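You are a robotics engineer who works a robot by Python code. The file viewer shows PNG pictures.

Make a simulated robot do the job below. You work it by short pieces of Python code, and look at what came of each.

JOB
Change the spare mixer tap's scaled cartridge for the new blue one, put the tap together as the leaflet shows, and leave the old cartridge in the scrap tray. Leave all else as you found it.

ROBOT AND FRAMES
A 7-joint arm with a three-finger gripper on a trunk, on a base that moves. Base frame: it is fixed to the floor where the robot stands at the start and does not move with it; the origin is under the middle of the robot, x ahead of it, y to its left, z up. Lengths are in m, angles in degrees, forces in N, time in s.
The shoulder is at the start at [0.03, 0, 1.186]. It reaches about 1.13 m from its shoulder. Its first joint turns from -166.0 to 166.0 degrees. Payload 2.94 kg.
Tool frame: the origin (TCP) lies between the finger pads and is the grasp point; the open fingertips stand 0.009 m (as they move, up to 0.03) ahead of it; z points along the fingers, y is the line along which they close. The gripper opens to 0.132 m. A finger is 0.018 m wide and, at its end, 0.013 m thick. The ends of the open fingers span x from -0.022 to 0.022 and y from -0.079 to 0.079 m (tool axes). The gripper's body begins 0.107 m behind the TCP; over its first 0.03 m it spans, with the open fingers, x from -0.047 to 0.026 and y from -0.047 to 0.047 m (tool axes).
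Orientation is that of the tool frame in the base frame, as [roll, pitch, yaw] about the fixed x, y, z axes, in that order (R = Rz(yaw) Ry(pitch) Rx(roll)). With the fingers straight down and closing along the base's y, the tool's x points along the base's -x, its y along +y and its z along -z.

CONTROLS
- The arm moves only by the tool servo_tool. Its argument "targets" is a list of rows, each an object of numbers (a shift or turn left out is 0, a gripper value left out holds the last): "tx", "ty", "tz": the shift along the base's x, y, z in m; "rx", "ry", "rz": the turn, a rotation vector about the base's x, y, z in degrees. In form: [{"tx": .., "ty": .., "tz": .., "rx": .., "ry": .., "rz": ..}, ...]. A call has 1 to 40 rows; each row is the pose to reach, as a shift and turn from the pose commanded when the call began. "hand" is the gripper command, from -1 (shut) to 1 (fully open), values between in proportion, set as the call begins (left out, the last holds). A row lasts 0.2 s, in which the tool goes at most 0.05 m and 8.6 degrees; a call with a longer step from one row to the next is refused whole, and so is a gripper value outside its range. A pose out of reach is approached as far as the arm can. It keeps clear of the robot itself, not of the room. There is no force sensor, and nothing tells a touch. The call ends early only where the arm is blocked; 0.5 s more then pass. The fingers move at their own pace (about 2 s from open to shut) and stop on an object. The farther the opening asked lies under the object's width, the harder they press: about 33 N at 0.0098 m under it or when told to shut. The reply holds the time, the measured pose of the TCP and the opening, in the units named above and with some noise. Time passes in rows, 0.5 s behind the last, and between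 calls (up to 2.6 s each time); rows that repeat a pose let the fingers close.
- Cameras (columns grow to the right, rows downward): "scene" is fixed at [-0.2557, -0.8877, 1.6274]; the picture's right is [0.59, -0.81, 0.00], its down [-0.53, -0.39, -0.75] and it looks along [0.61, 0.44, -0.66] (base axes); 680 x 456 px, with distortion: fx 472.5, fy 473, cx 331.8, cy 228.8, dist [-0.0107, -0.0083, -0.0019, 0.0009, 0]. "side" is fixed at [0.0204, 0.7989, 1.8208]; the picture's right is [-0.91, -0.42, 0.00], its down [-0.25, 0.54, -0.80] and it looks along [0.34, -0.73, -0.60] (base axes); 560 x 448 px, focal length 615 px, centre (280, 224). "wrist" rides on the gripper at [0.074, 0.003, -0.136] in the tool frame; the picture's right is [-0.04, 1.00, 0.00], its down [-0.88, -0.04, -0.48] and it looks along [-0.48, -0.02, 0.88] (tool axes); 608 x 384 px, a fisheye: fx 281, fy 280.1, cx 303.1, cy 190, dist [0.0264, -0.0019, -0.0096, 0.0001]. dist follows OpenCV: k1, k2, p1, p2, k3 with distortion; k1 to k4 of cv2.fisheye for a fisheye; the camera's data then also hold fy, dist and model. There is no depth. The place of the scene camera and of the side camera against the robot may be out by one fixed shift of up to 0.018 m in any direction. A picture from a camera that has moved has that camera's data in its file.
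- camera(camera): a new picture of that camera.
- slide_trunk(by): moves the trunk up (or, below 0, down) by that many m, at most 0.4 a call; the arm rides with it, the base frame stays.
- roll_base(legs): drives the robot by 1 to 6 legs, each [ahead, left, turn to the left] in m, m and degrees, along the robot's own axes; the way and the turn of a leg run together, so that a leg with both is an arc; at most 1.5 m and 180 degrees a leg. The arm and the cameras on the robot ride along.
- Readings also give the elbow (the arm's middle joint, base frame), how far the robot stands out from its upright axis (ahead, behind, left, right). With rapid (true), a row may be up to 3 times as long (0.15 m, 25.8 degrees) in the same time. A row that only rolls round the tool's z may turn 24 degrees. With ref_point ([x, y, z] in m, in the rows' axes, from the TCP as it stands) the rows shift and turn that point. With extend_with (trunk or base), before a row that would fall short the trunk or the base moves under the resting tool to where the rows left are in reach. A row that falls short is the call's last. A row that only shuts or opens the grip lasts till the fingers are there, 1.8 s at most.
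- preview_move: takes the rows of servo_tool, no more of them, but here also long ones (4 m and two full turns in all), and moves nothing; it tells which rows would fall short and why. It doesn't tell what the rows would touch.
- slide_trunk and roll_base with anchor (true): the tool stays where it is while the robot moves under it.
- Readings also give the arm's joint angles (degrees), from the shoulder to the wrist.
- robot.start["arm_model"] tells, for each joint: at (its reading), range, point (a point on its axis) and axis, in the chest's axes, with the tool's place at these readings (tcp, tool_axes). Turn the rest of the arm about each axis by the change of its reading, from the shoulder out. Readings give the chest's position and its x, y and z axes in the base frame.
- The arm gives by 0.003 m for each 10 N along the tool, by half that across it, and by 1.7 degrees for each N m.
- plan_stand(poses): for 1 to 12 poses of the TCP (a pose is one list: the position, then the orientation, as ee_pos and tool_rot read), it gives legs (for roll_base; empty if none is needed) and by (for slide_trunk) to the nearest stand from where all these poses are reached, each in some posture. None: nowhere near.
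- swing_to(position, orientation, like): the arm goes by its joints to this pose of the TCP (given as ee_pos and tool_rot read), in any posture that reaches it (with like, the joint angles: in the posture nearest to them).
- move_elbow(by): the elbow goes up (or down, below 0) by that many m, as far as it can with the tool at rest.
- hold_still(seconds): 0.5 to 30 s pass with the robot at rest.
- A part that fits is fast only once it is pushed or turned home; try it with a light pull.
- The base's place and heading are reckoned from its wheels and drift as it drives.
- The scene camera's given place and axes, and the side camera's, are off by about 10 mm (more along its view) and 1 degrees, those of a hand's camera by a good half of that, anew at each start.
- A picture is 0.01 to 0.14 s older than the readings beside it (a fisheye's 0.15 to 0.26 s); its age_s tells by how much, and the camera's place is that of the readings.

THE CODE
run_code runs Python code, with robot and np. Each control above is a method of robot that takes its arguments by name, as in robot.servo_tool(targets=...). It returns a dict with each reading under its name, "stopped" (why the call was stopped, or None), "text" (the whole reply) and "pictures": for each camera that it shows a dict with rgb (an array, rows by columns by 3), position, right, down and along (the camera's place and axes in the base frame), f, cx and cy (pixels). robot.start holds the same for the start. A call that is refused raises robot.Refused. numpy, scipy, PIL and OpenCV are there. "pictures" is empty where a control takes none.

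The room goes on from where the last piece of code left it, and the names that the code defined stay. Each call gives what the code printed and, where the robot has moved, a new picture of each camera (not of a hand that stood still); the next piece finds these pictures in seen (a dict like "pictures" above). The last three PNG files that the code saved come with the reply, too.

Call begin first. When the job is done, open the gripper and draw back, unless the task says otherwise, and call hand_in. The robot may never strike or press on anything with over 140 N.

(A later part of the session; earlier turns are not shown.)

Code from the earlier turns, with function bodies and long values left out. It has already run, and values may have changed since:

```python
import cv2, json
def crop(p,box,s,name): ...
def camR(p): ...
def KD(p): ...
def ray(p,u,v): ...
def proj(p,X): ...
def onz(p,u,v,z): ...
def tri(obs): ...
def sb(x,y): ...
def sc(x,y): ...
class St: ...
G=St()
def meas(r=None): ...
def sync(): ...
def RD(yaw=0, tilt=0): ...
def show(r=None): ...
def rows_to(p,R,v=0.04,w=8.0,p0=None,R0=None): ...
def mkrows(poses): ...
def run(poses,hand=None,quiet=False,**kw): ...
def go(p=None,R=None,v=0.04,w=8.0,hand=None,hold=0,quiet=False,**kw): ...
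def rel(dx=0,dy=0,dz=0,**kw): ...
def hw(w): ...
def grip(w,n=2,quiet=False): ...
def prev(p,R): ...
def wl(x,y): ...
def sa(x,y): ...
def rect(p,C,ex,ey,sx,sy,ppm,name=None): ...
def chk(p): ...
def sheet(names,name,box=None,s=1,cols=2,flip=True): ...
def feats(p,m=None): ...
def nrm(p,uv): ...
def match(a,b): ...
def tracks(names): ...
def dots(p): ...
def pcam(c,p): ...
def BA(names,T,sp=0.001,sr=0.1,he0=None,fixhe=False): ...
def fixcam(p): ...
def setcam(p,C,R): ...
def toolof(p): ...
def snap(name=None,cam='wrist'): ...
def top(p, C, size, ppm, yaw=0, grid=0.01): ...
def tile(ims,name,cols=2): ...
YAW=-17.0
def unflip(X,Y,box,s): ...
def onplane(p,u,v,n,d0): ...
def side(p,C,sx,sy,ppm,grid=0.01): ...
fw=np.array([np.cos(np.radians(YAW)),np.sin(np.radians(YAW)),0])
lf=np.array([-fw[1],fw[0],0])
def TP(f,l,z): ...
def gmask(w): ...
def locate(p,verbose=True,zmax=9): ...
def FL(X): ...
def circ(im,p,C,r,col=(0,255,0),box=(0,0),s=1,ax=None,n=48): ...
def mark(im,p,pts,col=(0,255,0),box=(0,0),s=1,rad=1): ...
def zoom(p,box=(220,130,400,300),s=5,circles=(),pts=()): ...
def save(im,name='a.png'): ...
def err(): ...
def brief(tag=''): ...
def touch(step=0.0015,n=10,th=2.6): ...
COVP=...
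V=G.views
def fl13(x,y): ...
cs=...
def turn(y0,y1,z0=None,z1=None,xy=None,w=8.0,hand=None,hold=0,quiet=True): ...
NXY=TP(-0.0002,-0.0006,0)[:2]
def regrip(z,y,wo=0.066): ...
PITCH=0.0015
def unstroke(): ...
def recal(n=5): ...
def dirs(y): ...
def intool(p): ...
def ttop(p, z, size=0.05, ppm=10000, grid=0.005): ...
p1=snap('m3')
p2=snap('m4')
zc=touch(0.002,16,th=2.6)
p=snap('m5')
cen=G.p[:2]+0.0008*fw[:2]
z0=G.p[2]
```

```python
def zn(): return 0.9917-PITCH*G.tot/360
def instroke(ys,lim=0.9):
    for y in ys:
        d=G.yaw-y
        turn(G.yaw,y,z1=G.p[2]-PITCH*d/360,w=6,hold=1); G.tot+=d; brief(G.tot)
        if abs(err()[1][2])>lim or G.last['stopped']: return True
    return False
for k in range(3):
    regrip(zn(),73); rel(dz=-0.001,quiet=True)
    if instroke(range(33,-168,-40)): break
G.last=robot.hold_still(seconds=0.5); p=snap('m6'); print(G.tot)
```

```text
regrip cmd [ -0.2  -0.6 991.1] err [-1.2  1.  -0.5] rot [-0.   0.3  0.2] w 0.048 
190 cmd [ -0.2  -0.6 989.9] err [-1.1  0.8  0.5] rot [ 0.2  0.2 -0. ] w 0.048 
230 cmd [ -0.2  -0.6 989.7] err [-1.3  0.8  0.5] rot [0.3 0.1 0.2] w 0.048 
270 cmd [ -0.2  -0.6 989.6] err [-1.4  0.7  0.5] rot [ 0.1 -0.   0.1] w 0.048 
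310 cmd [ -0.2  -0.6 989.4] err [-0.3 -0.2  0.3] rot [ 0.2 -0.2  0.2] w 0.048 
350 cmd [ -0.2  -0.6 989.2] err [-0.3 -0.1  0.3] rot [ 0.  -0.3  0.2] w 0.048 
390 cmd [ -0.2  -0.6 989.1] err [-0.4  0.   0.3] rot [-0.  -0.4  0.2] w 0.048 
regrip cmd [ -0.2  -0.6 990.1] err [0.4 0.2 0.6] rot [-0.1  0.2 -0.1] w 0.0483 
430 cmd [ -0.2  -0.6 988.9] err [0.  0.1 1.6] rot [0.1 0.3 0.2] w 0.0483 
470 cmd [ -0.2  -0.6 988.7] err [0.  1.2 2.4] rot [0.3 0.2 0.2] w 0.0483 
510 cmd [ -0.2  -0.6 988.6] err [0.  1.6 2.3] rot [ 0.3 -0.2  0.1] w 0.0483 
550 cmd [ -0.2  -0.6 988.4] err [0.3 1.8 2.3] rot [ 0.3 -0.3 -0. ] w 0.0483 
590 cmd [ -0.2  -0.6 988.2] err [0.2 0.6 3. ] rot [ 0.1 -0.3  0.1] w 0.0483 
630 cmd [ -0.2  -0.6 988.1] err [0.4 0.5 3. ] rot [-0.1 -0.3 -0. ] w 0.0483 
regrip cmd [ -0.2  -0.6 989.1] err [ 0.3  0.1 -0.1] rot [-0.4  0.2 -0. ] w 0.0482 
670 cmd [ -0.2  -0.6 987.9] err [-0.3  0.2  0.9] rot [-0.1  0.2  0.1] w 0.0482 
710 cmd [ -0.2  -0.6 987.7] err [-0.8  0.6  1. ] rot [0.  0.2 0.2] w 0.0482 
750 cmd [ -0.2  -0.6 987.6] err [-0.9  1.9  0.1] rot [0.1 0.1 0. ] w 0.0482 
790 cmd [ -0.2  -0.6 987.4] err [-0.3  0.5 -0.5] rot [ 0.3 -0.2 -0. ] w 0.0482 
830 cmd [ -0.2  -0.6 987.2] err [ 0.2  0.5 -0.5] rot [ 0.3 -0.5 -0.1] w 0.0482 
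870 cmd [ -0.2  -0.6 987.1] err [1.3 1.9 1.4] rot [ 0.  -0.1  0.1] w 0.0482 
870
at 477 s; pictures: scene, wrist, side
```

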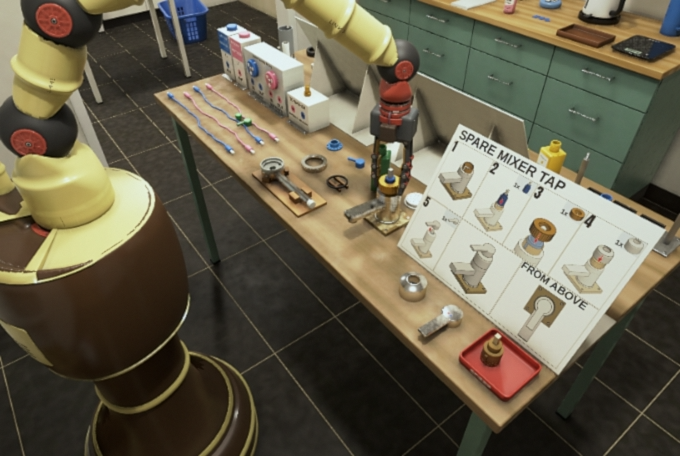

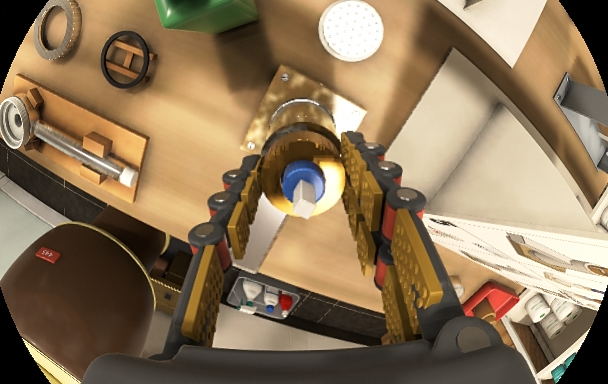

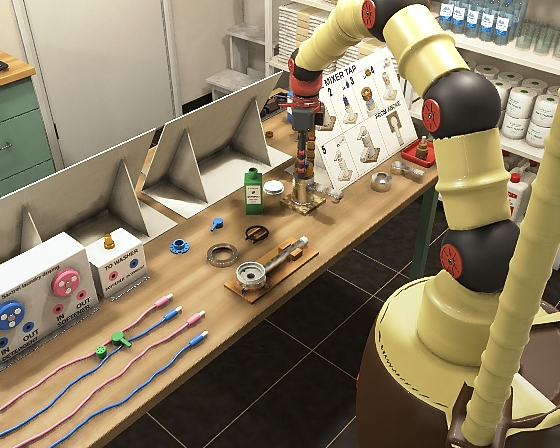

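```python
regrip(zn(),73); rel(dz=-0.0005,quiet=True)
t=instroke(range(43,-48,-30),0.6)
if not t:
    regrip(zn(),73)
    t=instroke(range(65,-168,-8),0.75)
G.last=robot.hold_still(seconds=0.5); brief(); p=snap('m7'); print(G.tot,G.yaw)
save(zoom(p,box=(230,120,380,270),s=5))
```

```text
regrip cmd [ -0.2  -0.6 988.1] err [ 0.9 -0.9 -1.4] rot [ 0.1  0.5 -0.1] w 0.0484 
900 cmd [ -0.2  -0.6 987.4] err [-1.5 -1.   0.3] rot [0.1 0.4 0.2] w 0.0484 
930 cmd [ -0.2  -0.6 987.3] err [-1.8 -0.6  0.4] rot [ 0.3  0.4 -0. ] w 0.0484 
960 cmd [ -0.2  -0.6 987.2] err [-0.7  0.4  1.3] rot [ 0.4  0.2 -0.1] w 0.0484 
990 cmd [ -0.2  -0.6 987.1] err [-0.6  1.   1.3] rot [ 0.4 -0.  -0.2] w 0.0484 
regrip cmd [ -0.2  -0.6 987.6] err [-0.3  0.1 -0.6] rot [0.1 0.5 0.2] w 0.0483 
998 cmd [ -0.2  -0.6 987.5] err [-0.4  0.2 -0.5] rot [0.1 0.4 0.2] w 0.0483 
1006 cmd [ -0.2  -0.6 987.5] err [-0.4  0.2 -0.5] rot [-0.   0.4  0.1] w 0.0483 
1014 cmd [ -0.2  -0.6 987.5] err [-0.4  0.2 -0.6] rot [ 0.1  0.4 -0. ] w 0.0483 
1022 cmd [ -0.2  -0.6 987.4] err [-0.5  0.2 -0.5] rot [0.2 0.3 0.2] w 0.0483 
1030 cmd [ -0.2  -0.6 987.4] err [-0.5  0.2 -0.5] rot [ 0.2  0.2 -0.1] w 0.0483 
1038 cmd [ -0.2  -0.6 987.4] err [-0.6  0.1 -0.6] rot [ 0.3  0.4 -0. ] w 0.0483 
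1046 cmd [ -0.2  -0.6 987.3] err [-0.6  0.1 -0.5] rot [0.3 0.4 0.1] w 0.0483 
1054 cmd [ -0.2  -0.6 987.3] err [-0.6  0.1 -0.5] rot [ 0.3  0.2 -0. ] w 0.0483 
1062 cmd [ -0.2  -0.6 987.3] err [-0.6  0.1 -0.5] rot [0.3 0.1 0.1] w 0.0483 
1070 cmd [ -0.2  -0.6 987.2] err [-0.7  0.2 -0.5] rot [0.2 0.1 0.2] w 0.0483 
1078 cmd [ -0.2  -0.6 987.2] err [-0.7  0.2 -0.5] rot [0.4 0.2 0.3] w 0.0483 
1086 cmd [ -0.2  -0.6 987.2] err [-0.7  0.2 -0.5] rot [0.4 0.1 0.5] w 0.0483 
1094 cmd [ -0.2  -0.6 987.1] err [-0.7  0.2 -0.4] rot [0.4 0.  0.7] w 0.0483 
1102 cmd [ -0.2  -0.6 987.1] err [-0.8  1.2 -1.1] rot [ 0.3 -0.1  0.4] w 0.048 
1110 cmd [ -0.2  -0.6 987.1] err [-0.7  1.3 -1.1] rot [0.4 0.1 0.6] w 0.048 
1118 cmd [ -0.2  -0.6 987. ] err [-0.7  1.3 -1. ] rot [0.4 0.1 0.6] w 0.048 
1126 cmd [ -0.2  -0.6 987. ] err [-0.7  1.3 -1. ] rot [0.4 0.  0.8] w 0.048 
 cmd [ -0.2  -0.6 987. ] err [-0.7  1.3 -1. ] rot [0.5 0.1 0.6] w 0.048 
1126 -63
at 509 s; pictures: scene, wrist, side, a.png
```

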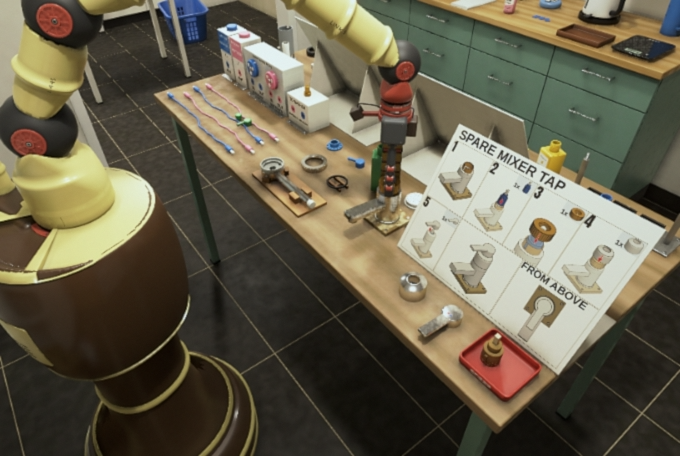

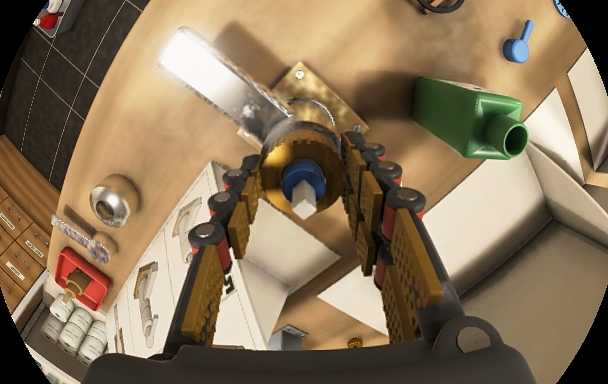

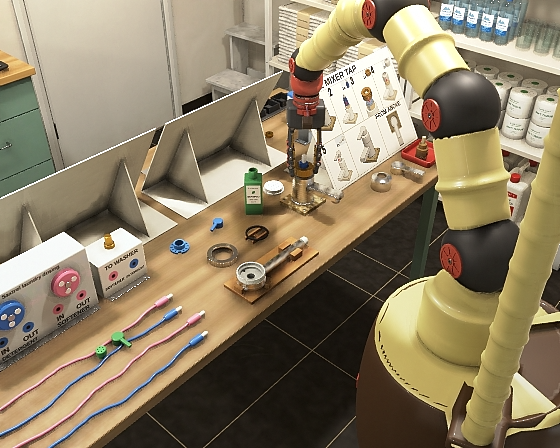

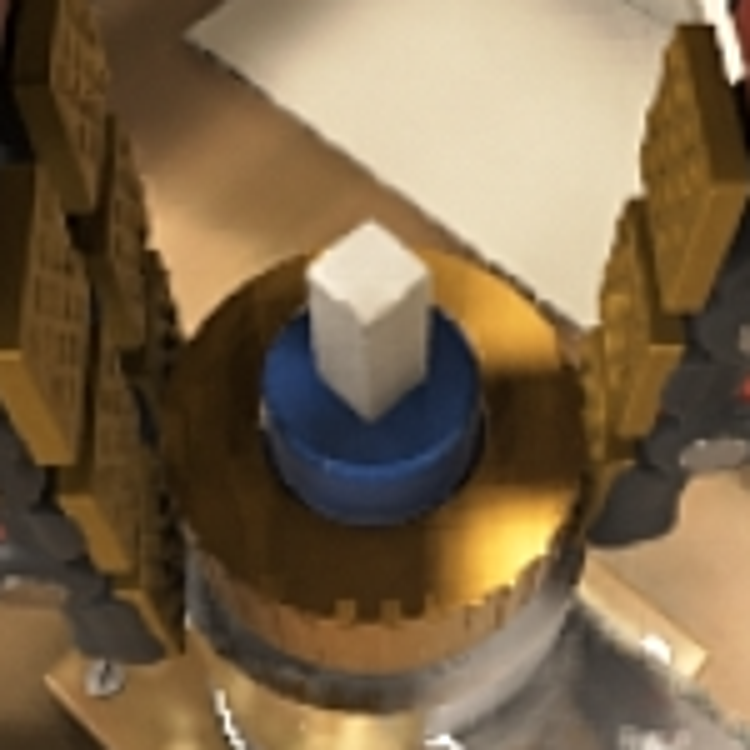

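```python
def unroll(p,zs=(0.008,0.036),r=0.0243,ppd=10,amax=55):
    q=intool(p); a=np.radians(np.arange(-amax,amax,1/ppd)); z=np.linspace(zs[0],zs[1],140)
    A,Z=np.meshgrid(a,z); pts=np.stack([r*np.cos(A),-r*np.sin(A)-0.0004,Z],-1).reshape(-1,3)
    uv=proj(q,pts).reshape(*A.shape,2).astype(np.float32)
    im=cv2.remap(p['rgb'],uv[...,0],uv[...,1],cv2.INTER_CUBIC).astype(float); im=np.clip(im*1.6,0,255).astype(np.uint8)
    for d in range(0,2*amax,10): cv2.line(im,(d*ppd,0),(d*ppd,8),(0,255,0),1)
    return im
ims=[unroll(V['m7'])]
for i in range(5):
    turn(G.yaw,G.yaw-4,w=2,hold=3); G.tot+=4; brief(G.tot); ims.append(unroll(snap('mm%d'%i)))
    if abs(err()[1][2])>2.0: break
tile(ims,'a.png',1)
```

```text
1130 cmd [ -0.2  -0.6 987. ] err [-0.7  1.3 -1. ] rot [0.3 0.  0.7] w 0.048 
1134 cmd [ -0.2  -0.6 987. ] err [-0.8  1.4 -0.9] rot [ 0.2 -0.   0.8] w 0.048 
1138 cmd [ -0.2  -0.6 987. ] err [-0.9  1.5 -0.9] rot [ 0.2 -0.   0.7] w 0.048 
1142 cmd [ -0.2  -0.6 987. ] err [-0.9  1.6 -0.9] rot [ 0.1 -0.1  0.7] w 0.048 
1146 cmd [ -0.2  -0.6 987. ] err [-1.1  0.3 -1.2] rot [ 0.2 -0.1  0.8] w 0.0485
at 514 s; pictures: scene, wrist, side, a.png
```

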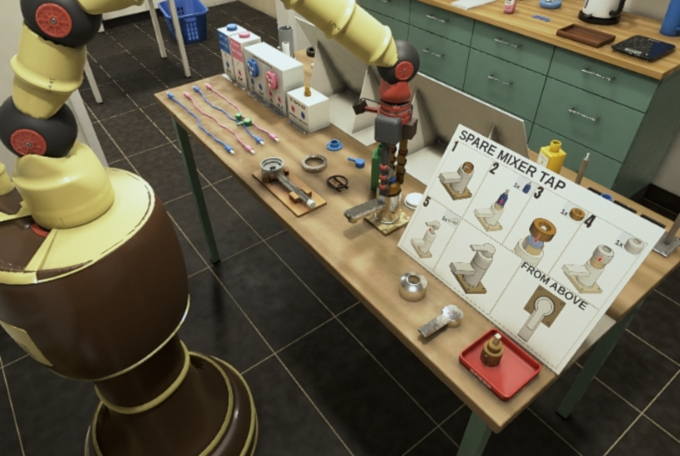

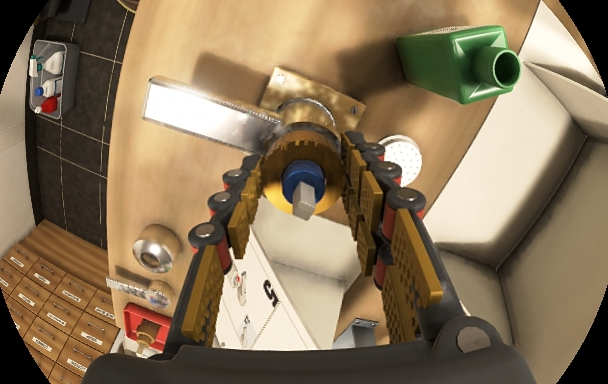

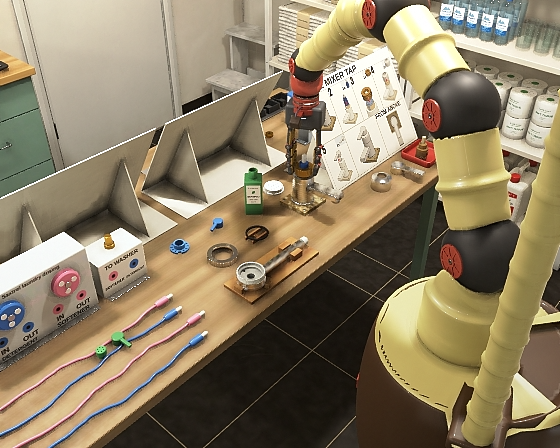

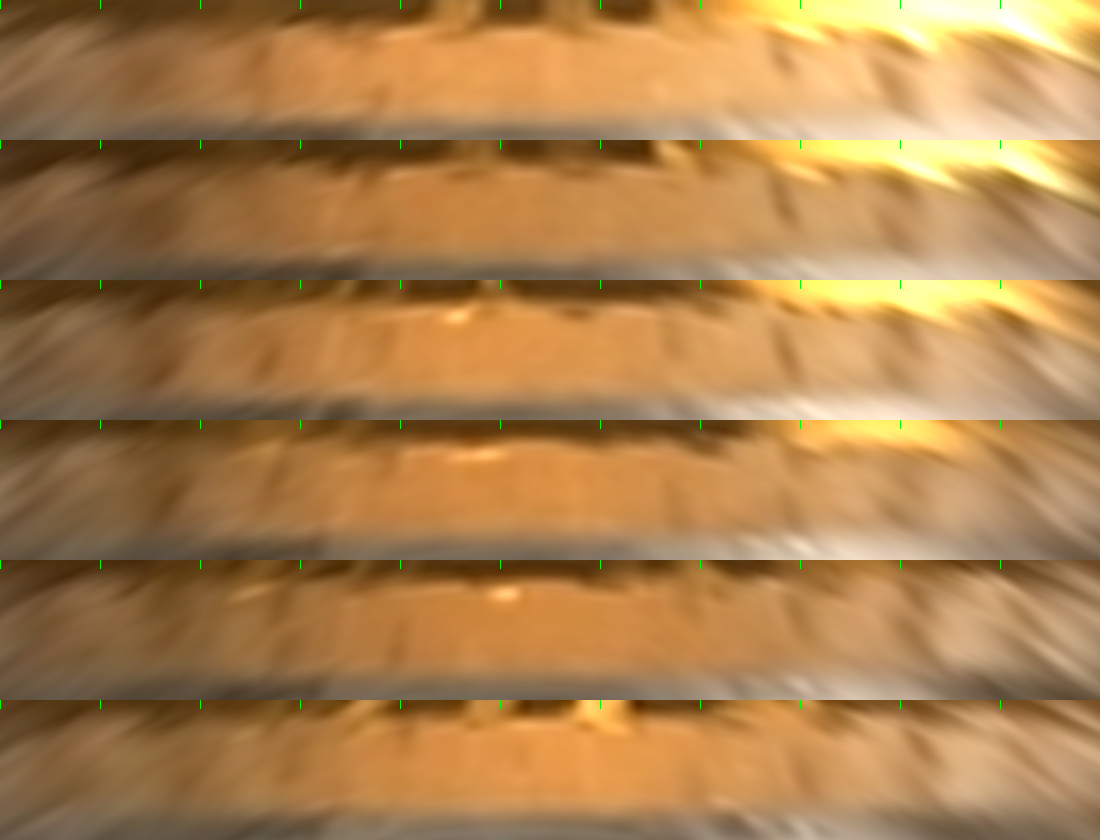

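```python
ims=[]
for k in ['m7']+['mm%d'%i for i in range(5)]:
    im=zoom(V[k],box=(260,222,350,260),s=9).astype(float); im=(255*(im/255)**0.7).astype(np.uint8); ims.append(im)
tile(ims,'a.png',2)
```

```text
at 514 s; pictures: a.png
```

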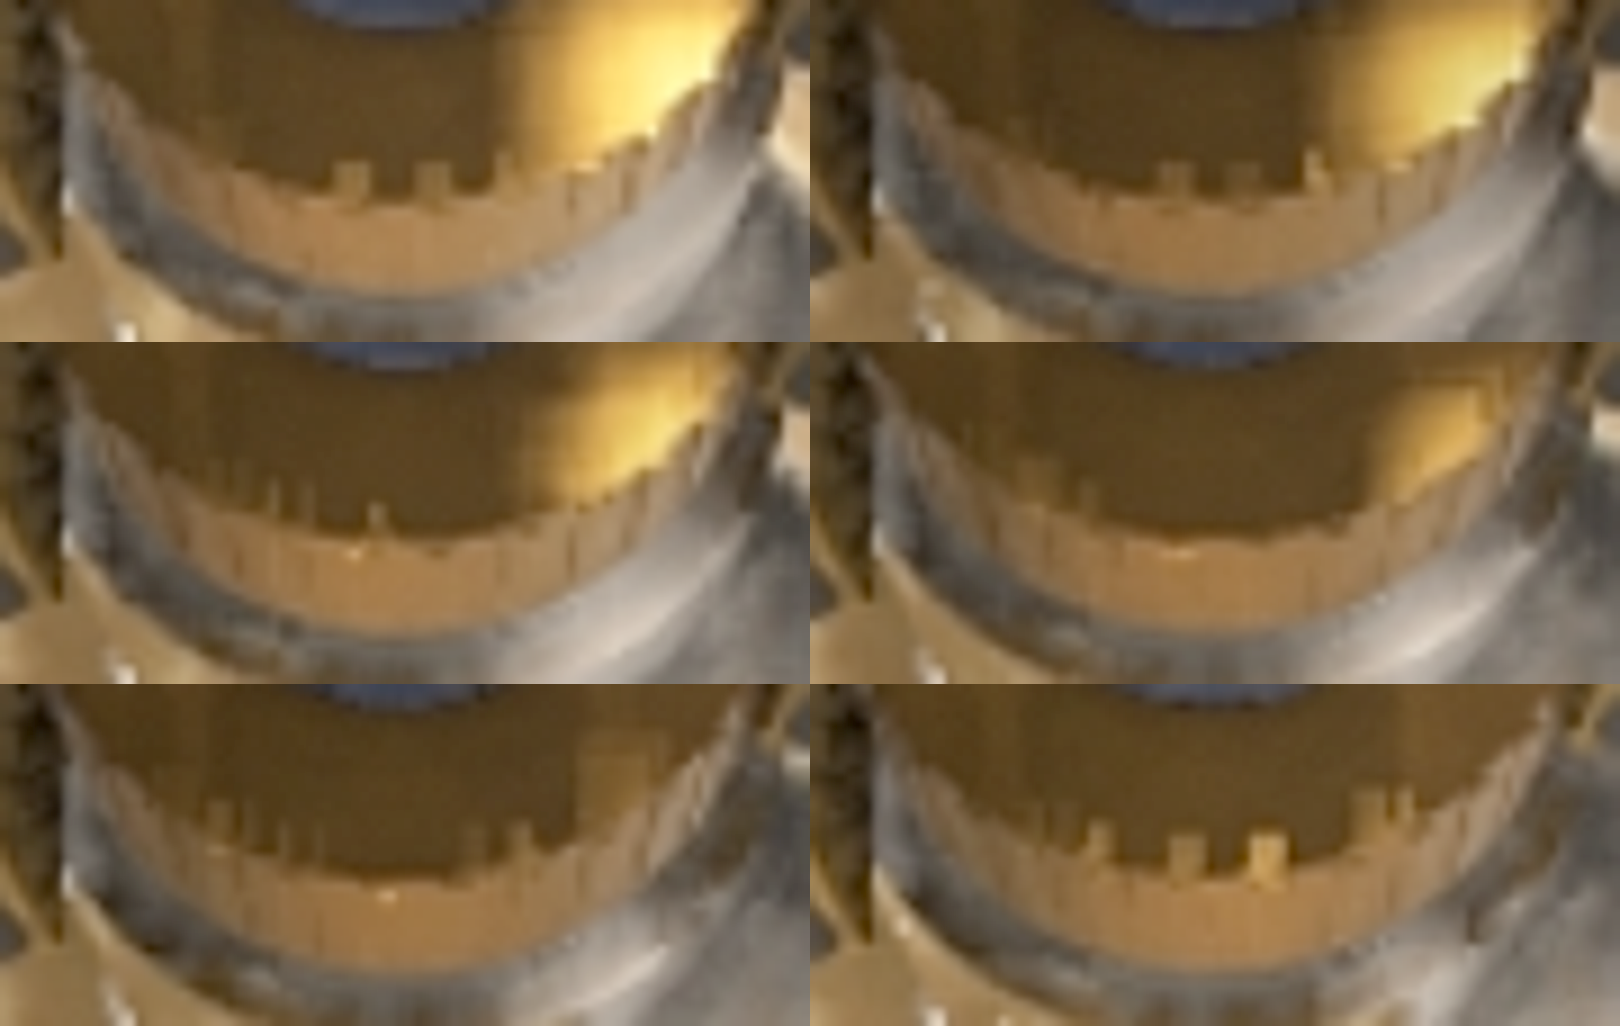

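```python
def nutview(name):
    grip(0.07,3,quiet=True); go([*NXY,1.06],v=0.015,quiet=True); turn(G.yaw,YAW,w=15)
    go(TP(-0.06,0.02,1.04),RD(YAW-20,30),hold=5,quiet=True,hand=hw(0.076)); p=snap(name); locate(p); 
    go([*NXY,1.06],RD(YAW),quiet=True); G.yaw=YAW
    return p
turn(G.yaw,G.yaw+0.7,hold=1)
pa=nutview('nv1')
go([*NXY,0.987],v=0.015,hold=2,quiet=True); grip(0.054,1,quiet=True); grip(0.0,4,quiet=True); brief('grip')
for i in range(3):
    turn(G.yaw,G.yaw-2,w=1,hold=2); brief(G.yaw)
turn(G.yaw,G.yaw+0.7,hold=1)
pb=nutview('nv2')
tile([side(q,TP(0,0,0.96),0.07,0.07,11000) for q in (V['n1'],pa,pb)],'a.png',2)
```

```text
loc n 53 / 67 med 0.48 corr [-1.51  2.22  1.02 -0.01 -0.04 -0.02] | tool f,l,z mm [ -61.2   21.2 1041. ] cmd [ -60.   20. 1040.] meas [ -60.5   21.3 1040.9] rot-cmd [-0.05  0.22  0.4 ]
grip cmd [ -0.2  -0.6 987. ] err [ 1.3  1.4 -1.1] rot [0.2 0.2 0.3] w 0.0483 
-19.0 cmd [ -0.2  -0.6 987. ] err [ 0.8  1.3 -1.1] rot [0.2 0.2 0.7] w 0.0483 
-21.0 cmd [ -0.2  -0.6 987. ] err [-0.4 -0.5  0.4] rot [0.1 0.2 1. ] w 0.0483 
-23.0 cmd [ -0.2  -0.6 987. ] err [-0.4 -0.5  0.4] rot [0.2 0.1 0.8] w 0.0483 
loc n 56 / 70 med 0.5 corr [-2.33  2.1  -0.04  0.06  0.09  0.01] | tool f,l,z mm [ -62.3   20.6 1041. ] cmd [ -60.   20. 1040.] meas [ -60.4   19.2 1040.9] rot-cmd [ 0.2  -0.    0.04]
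at 537 s; pictures: scene, wrist, side, a.png
```

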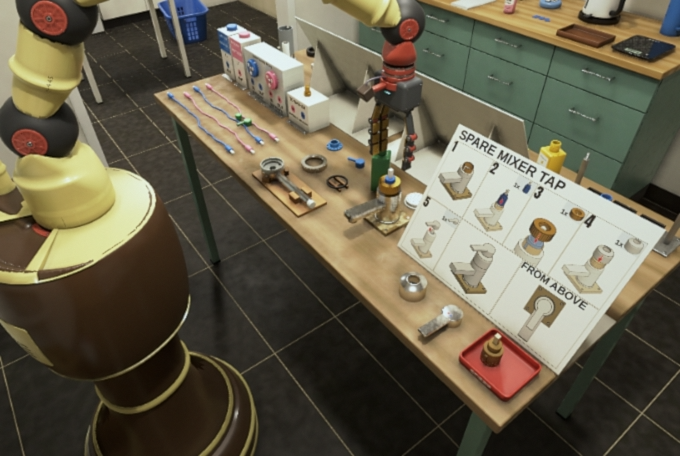

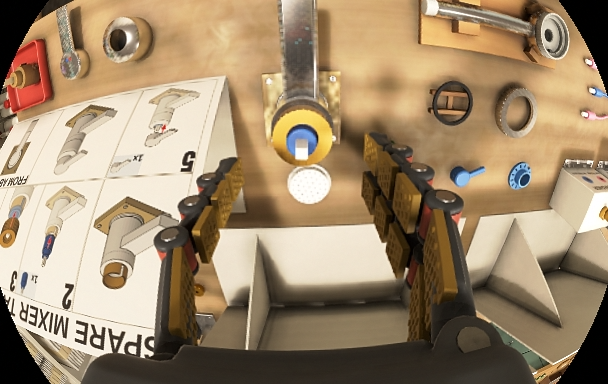

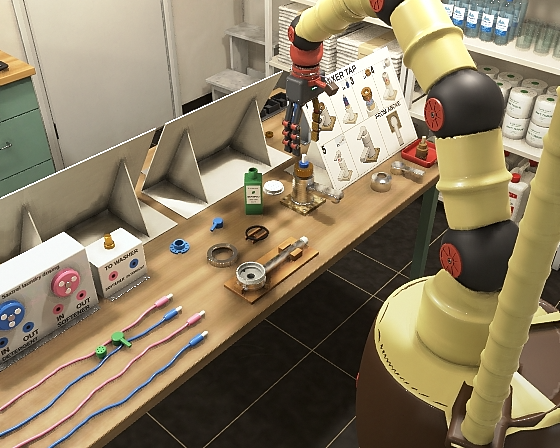

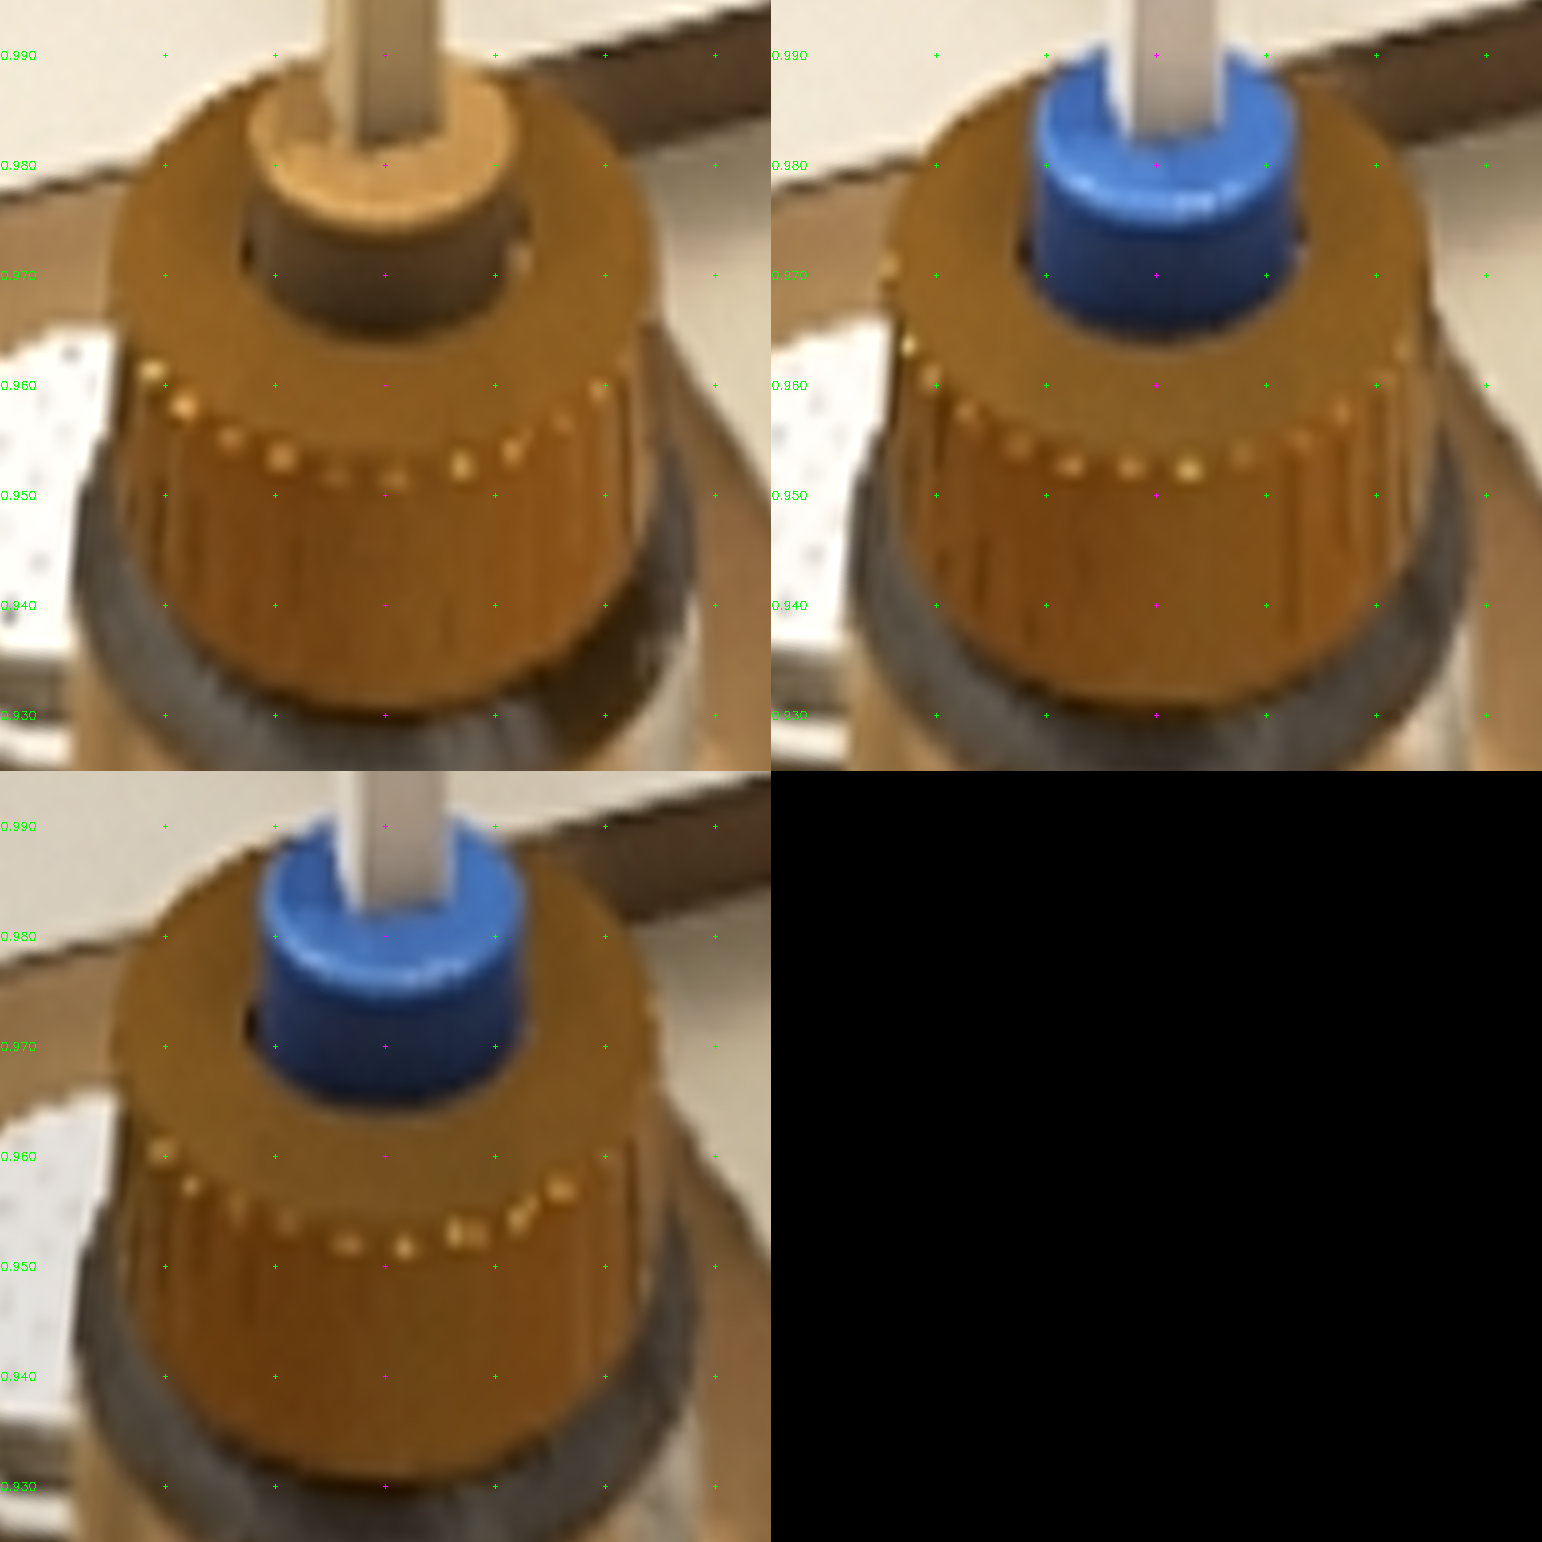

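```python
go(TP(-0.08,-0.04,1.07),RD(YAW),quiet=True,hand=hw(0.076))
go([*COVP[:2],1.02],quiet=True)
go(COVP+[0,0,0.06],v=0.025,hold=3,quiet=True); p0=snap('v0')
go(COVP,v=0.012,hold=4); p=snap('v1')
tile([ttop(q,z,0.08,7000) for q,z in ((V['c7'],0.072),(p0,0.072),(V['c6'],0.012),(p,0.012),(V['c3'],0.012),(V['c5'],0.012))],'a.png')
```

```text
t 544.3 pos [ 0.3568 -0.6255  0.8989] err mm [-0.3 -0.4 -1.1] rot err [ 0.1 -0.   0.1] w 0.0763 J [62.5, 41.9, 24.2, 67.3, 0.2, 46.4, -45.6] stop None
at 544 s; pictures: scene, wrist, side, a.png
```

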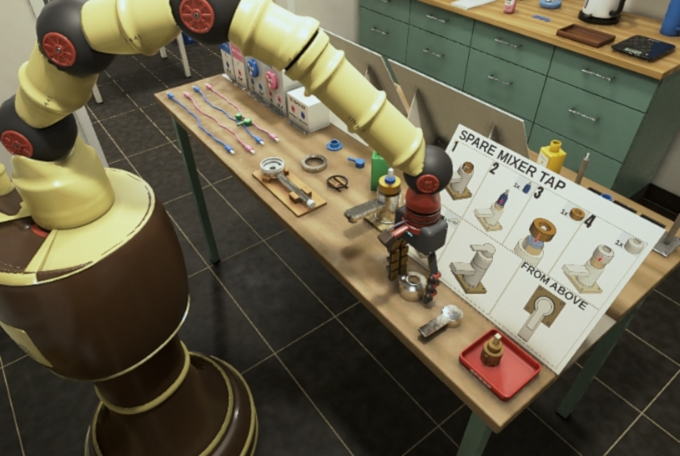

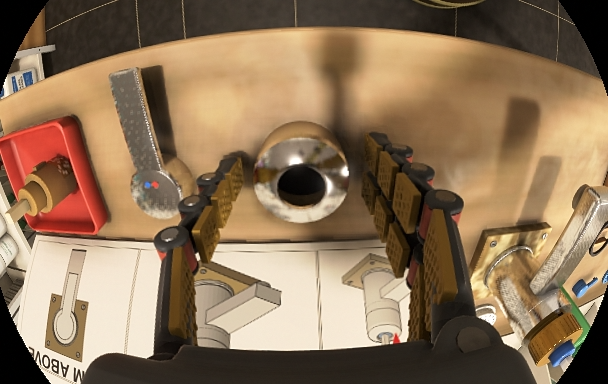

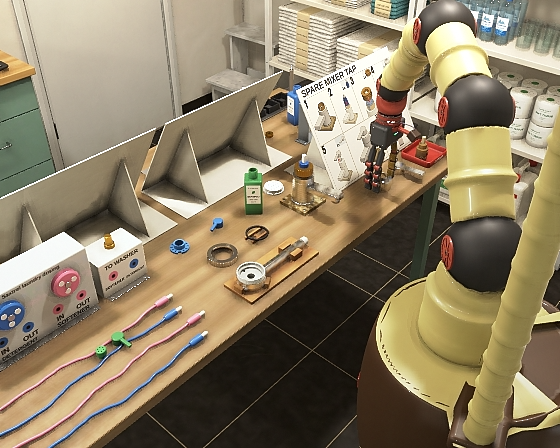

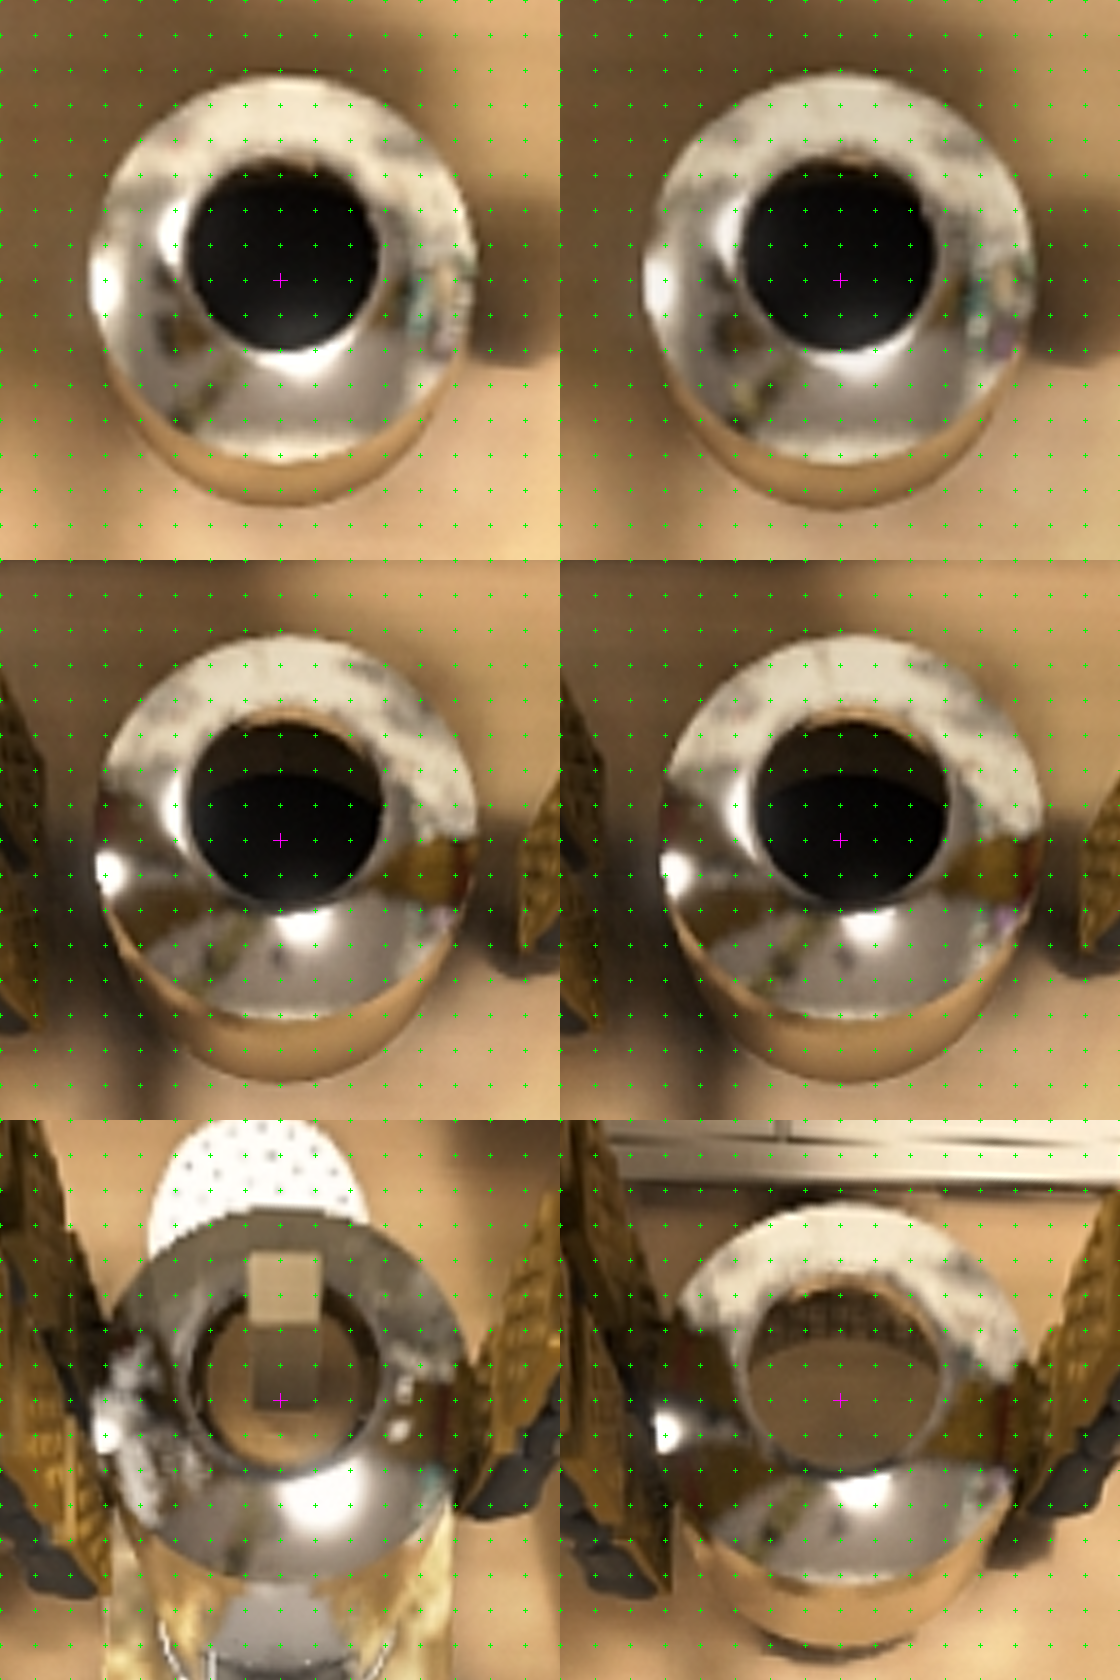

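```python
go(G.p-0.001*lf+0.0008*fw,hold=1,quiet=True)
grip(0.062,1,quiet=True); grip(0.04,4,quiet=True); brief()
go(G.p+[0,0,0.02],v=0.005,quiet=True); go([*G.p[:2],1.0],quiet=True); go(TP(-0.115,-0.06,1.08),quiet=True)
go([*NXY,1.08],hold=2,quiet=True)
go([*NXY,1.06],v=0.008,hold=4); p=snap('v2'); locate(p)
go([*NXY,1.028],v=0.005,hold=4); p1=snap('v3'); locate(p1)
tile([ttop(q,0.012,0.09,6000) for q in (V['c4'],V['c5'],p,p1)],'a.png')
```

```text
cmd [-114.2 -206.   900. ] err [ 1.5  0.1 -0.4] rot [0.2 0.  0.1] w 0.0564 
t 556.1 pos [ 0.5266 -0.4629  1.0593] err mm [-0.   0.3 -0.7] rot err [0.2 0.  0.1] w 0.0564 J [43.2, 28.2, 21.0, 73.2, 0.2, 57.5, -26.4] stop None
loc n 125 / 151 med 0.39 corr [-0.21  0.61  0.51 -0.06  0.04 -0.11] | tool f,l,z mm [  -0.7   -0.1 1058.7] cmd [  -0.2   -0.6 1060. ] meas [  -0.3   -0.3 1059.3] rot-cmd [0.14 0.07 0.07]
t 558.4 pos [ 0.528  -0.4618  1.0295] err mm [1.4 1.4 1.5] rot err [0.2 0.  0.1] w 0.0564 J [43.1, 29.6, 22.3, 73.4, 0.2, 54.6, -26.3] stop None
loc n 81 / 116 med 0.53 corr [-0.15 -0.3  -0.83 -0.21  0.03 -0.03] | tool f,l,z mm [  -0.5    0.5 1028.5] cmd [  -0.2   -0.6 1028. ] meas [   0.7    1.2 1029.5] rot-cmd [0.06 0.02 0.08]
at 558 s; pictures: scene, wrist, side, a.png
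```

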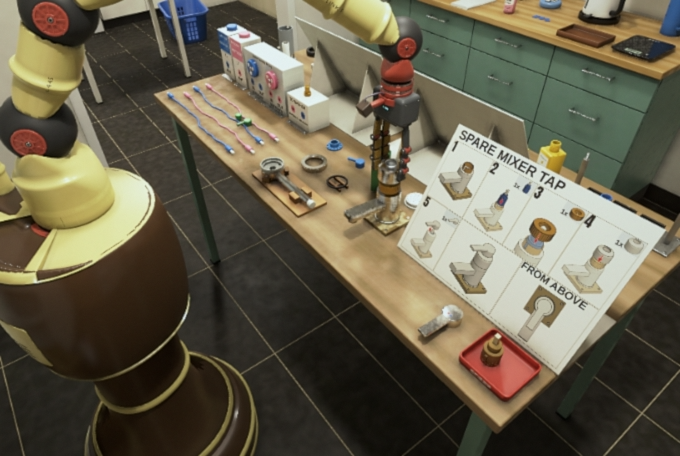

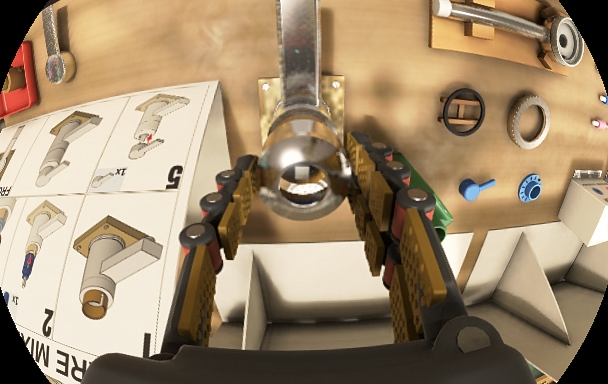

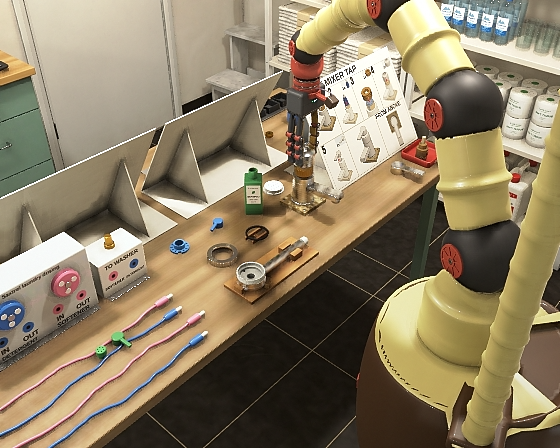

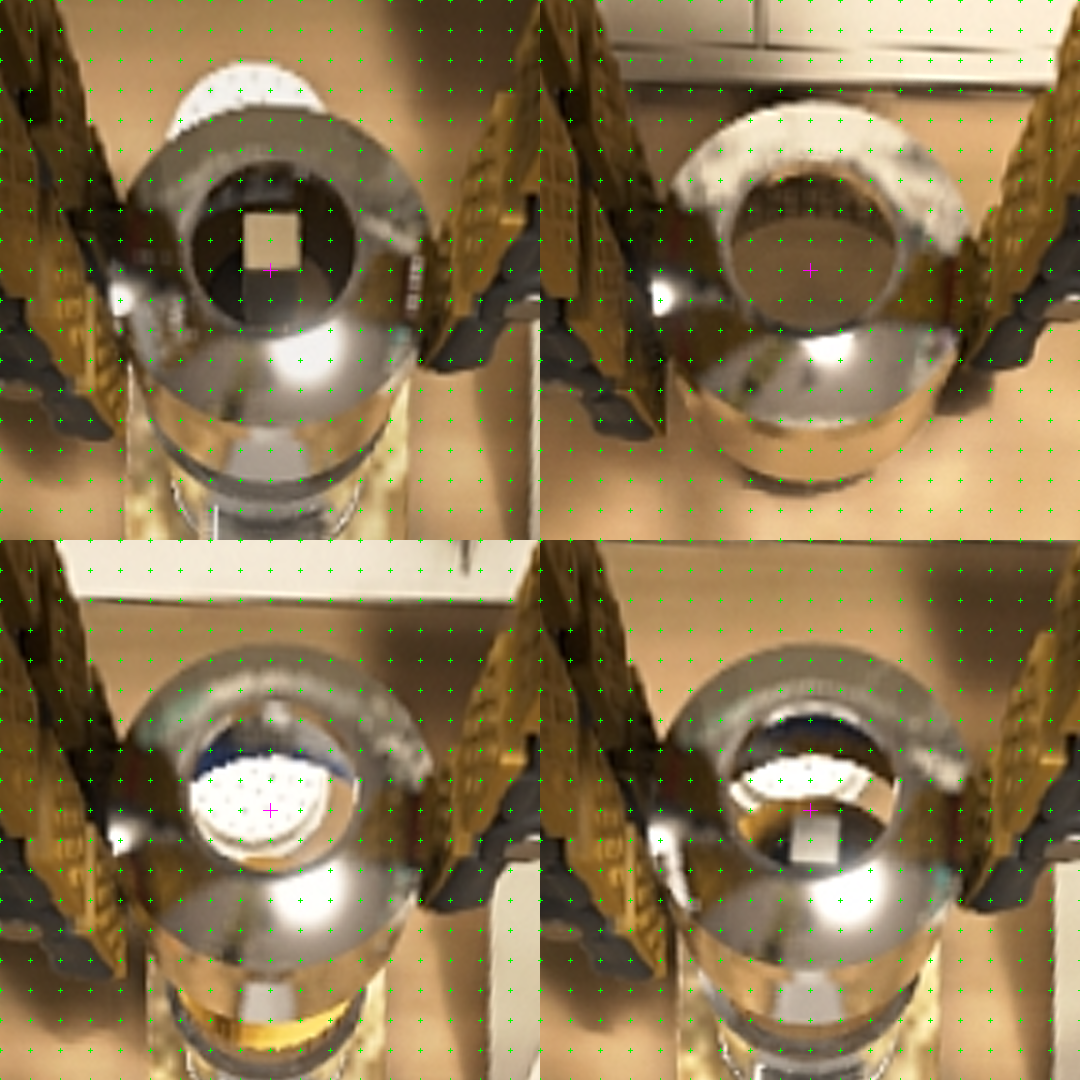

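```python
go(TP(0.0,-0.0008,1.021),v=0.004,hold=1,quiet=True); brief()
zc=touch(0.002,20,th=3.5); print(zc)
G.last=robot.hold_still(seconds=0.5); p=snap('v4'); locate(p)
tile([zoom(q,box=(230,120,380,290),s=5) for q in (V['c3'],p)],'a.png')
```

```text
cmd [  -0.    -0.8 1021. ] err [-0.1  1.7 -0.8] rot [0.2 0.  0.1] w 0.0564 
 cmd [  -0.    -0.8 1019. ] err [-0.2 -1.3 -0.6] rot [0.2 0.  0.1] w 0.0564 
 cmd [  -0.    -0.8 1017. ] err [-1.1 -1.2  0.6] rot [0.2 0.  0.1] w 0.0564 
 cmd [  -0.    -0.8 1015. ] err [-0.5 -0.9  0.4] rot [0.2 0.  0.1] w 0.0564 
 cmd [  -0.    -0.8 1013. ] err [ 0.7  0.1 -0.9] rot [0.2 0.1 0.1] w 0.0564 
 cmd [  -0.    -0.8 1011. ] err [0.6 0.2 0.7] rot [0.2 0.1 0.1] w 0.0564 
 cmd [  -0.    -0.8 1009. ] err [-1.9 -0.4 -1.1] rot [0.2 0.  0.1] w 0.0564 
 cmd [  -0.    -0.8 1007. ] err [-0.8 -0.3 -0.8] rot [0.2 0.1 0.1] w 0.0564 
 cmd [  -0.    -0.8 1005. ] err [-0.5  0.2  1.2] rot [0.2 0.  0.1] w 0.0564 
 cmd [  -0.    -0.8 1003. ] err [-0.8 -0.8  0.9] rot [0.2 0.  0.1] w 0.0564 
 cmd [  -0.    -0.8 1001. ] err [-0.5 -0.6 -0.7] rot [0.2 0.  0.1] w 0.0564 
 cmd [ -0.   -0.8 999. ] err [-0.5  0.7  1.4] rot [0.2 0.  0.1] w 0.0564 
 cmd [ -0.   -0.8 997. ] err [ 0.  -0.3  1. ] rot [0.2 0.  0.1] w 0.0564 
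 cmd [ -0.   -0.8 995. ] err [-0.8 -1.3  0.8] rot [0.2 0.  0.1] w 0.0564 
 cmd [ -0.   -0.8 993. ] err [ 0.1  0.3 -0.1] rot [0.2 0.1 0.1] w 0.0564 
 cmd [ -0.   -0.8 991. ] err [-0.1 -1.2  0.6] rot [0.2 0.1 0.1] w 0.0564 
 cmd [ -0.   -0.8 989. ] err [-0.1 -1.2  2.6] rot [0.2 0.1 0.1] w 0.0564 
 cmd [ -0.   -0.8 987. ] err [-0.1 -1.2  4.6] rot [0.2 0.1 0.1] w 0.0564 
0.9916
loc n 60 / 90 med 0.77 corr [ 0.02 -0.04  0.22 -0.16  0.01 -0.12] | tool f,l,z mm [  0.3  -0.5 991.2] cmd [ -0.   -0.8 987. ] meas [ -0.1  -1.9 991.6] rot-cmd [0.07 0.03 0.09]
at 569 s; pictures: scene, wrist, side, a.png
```

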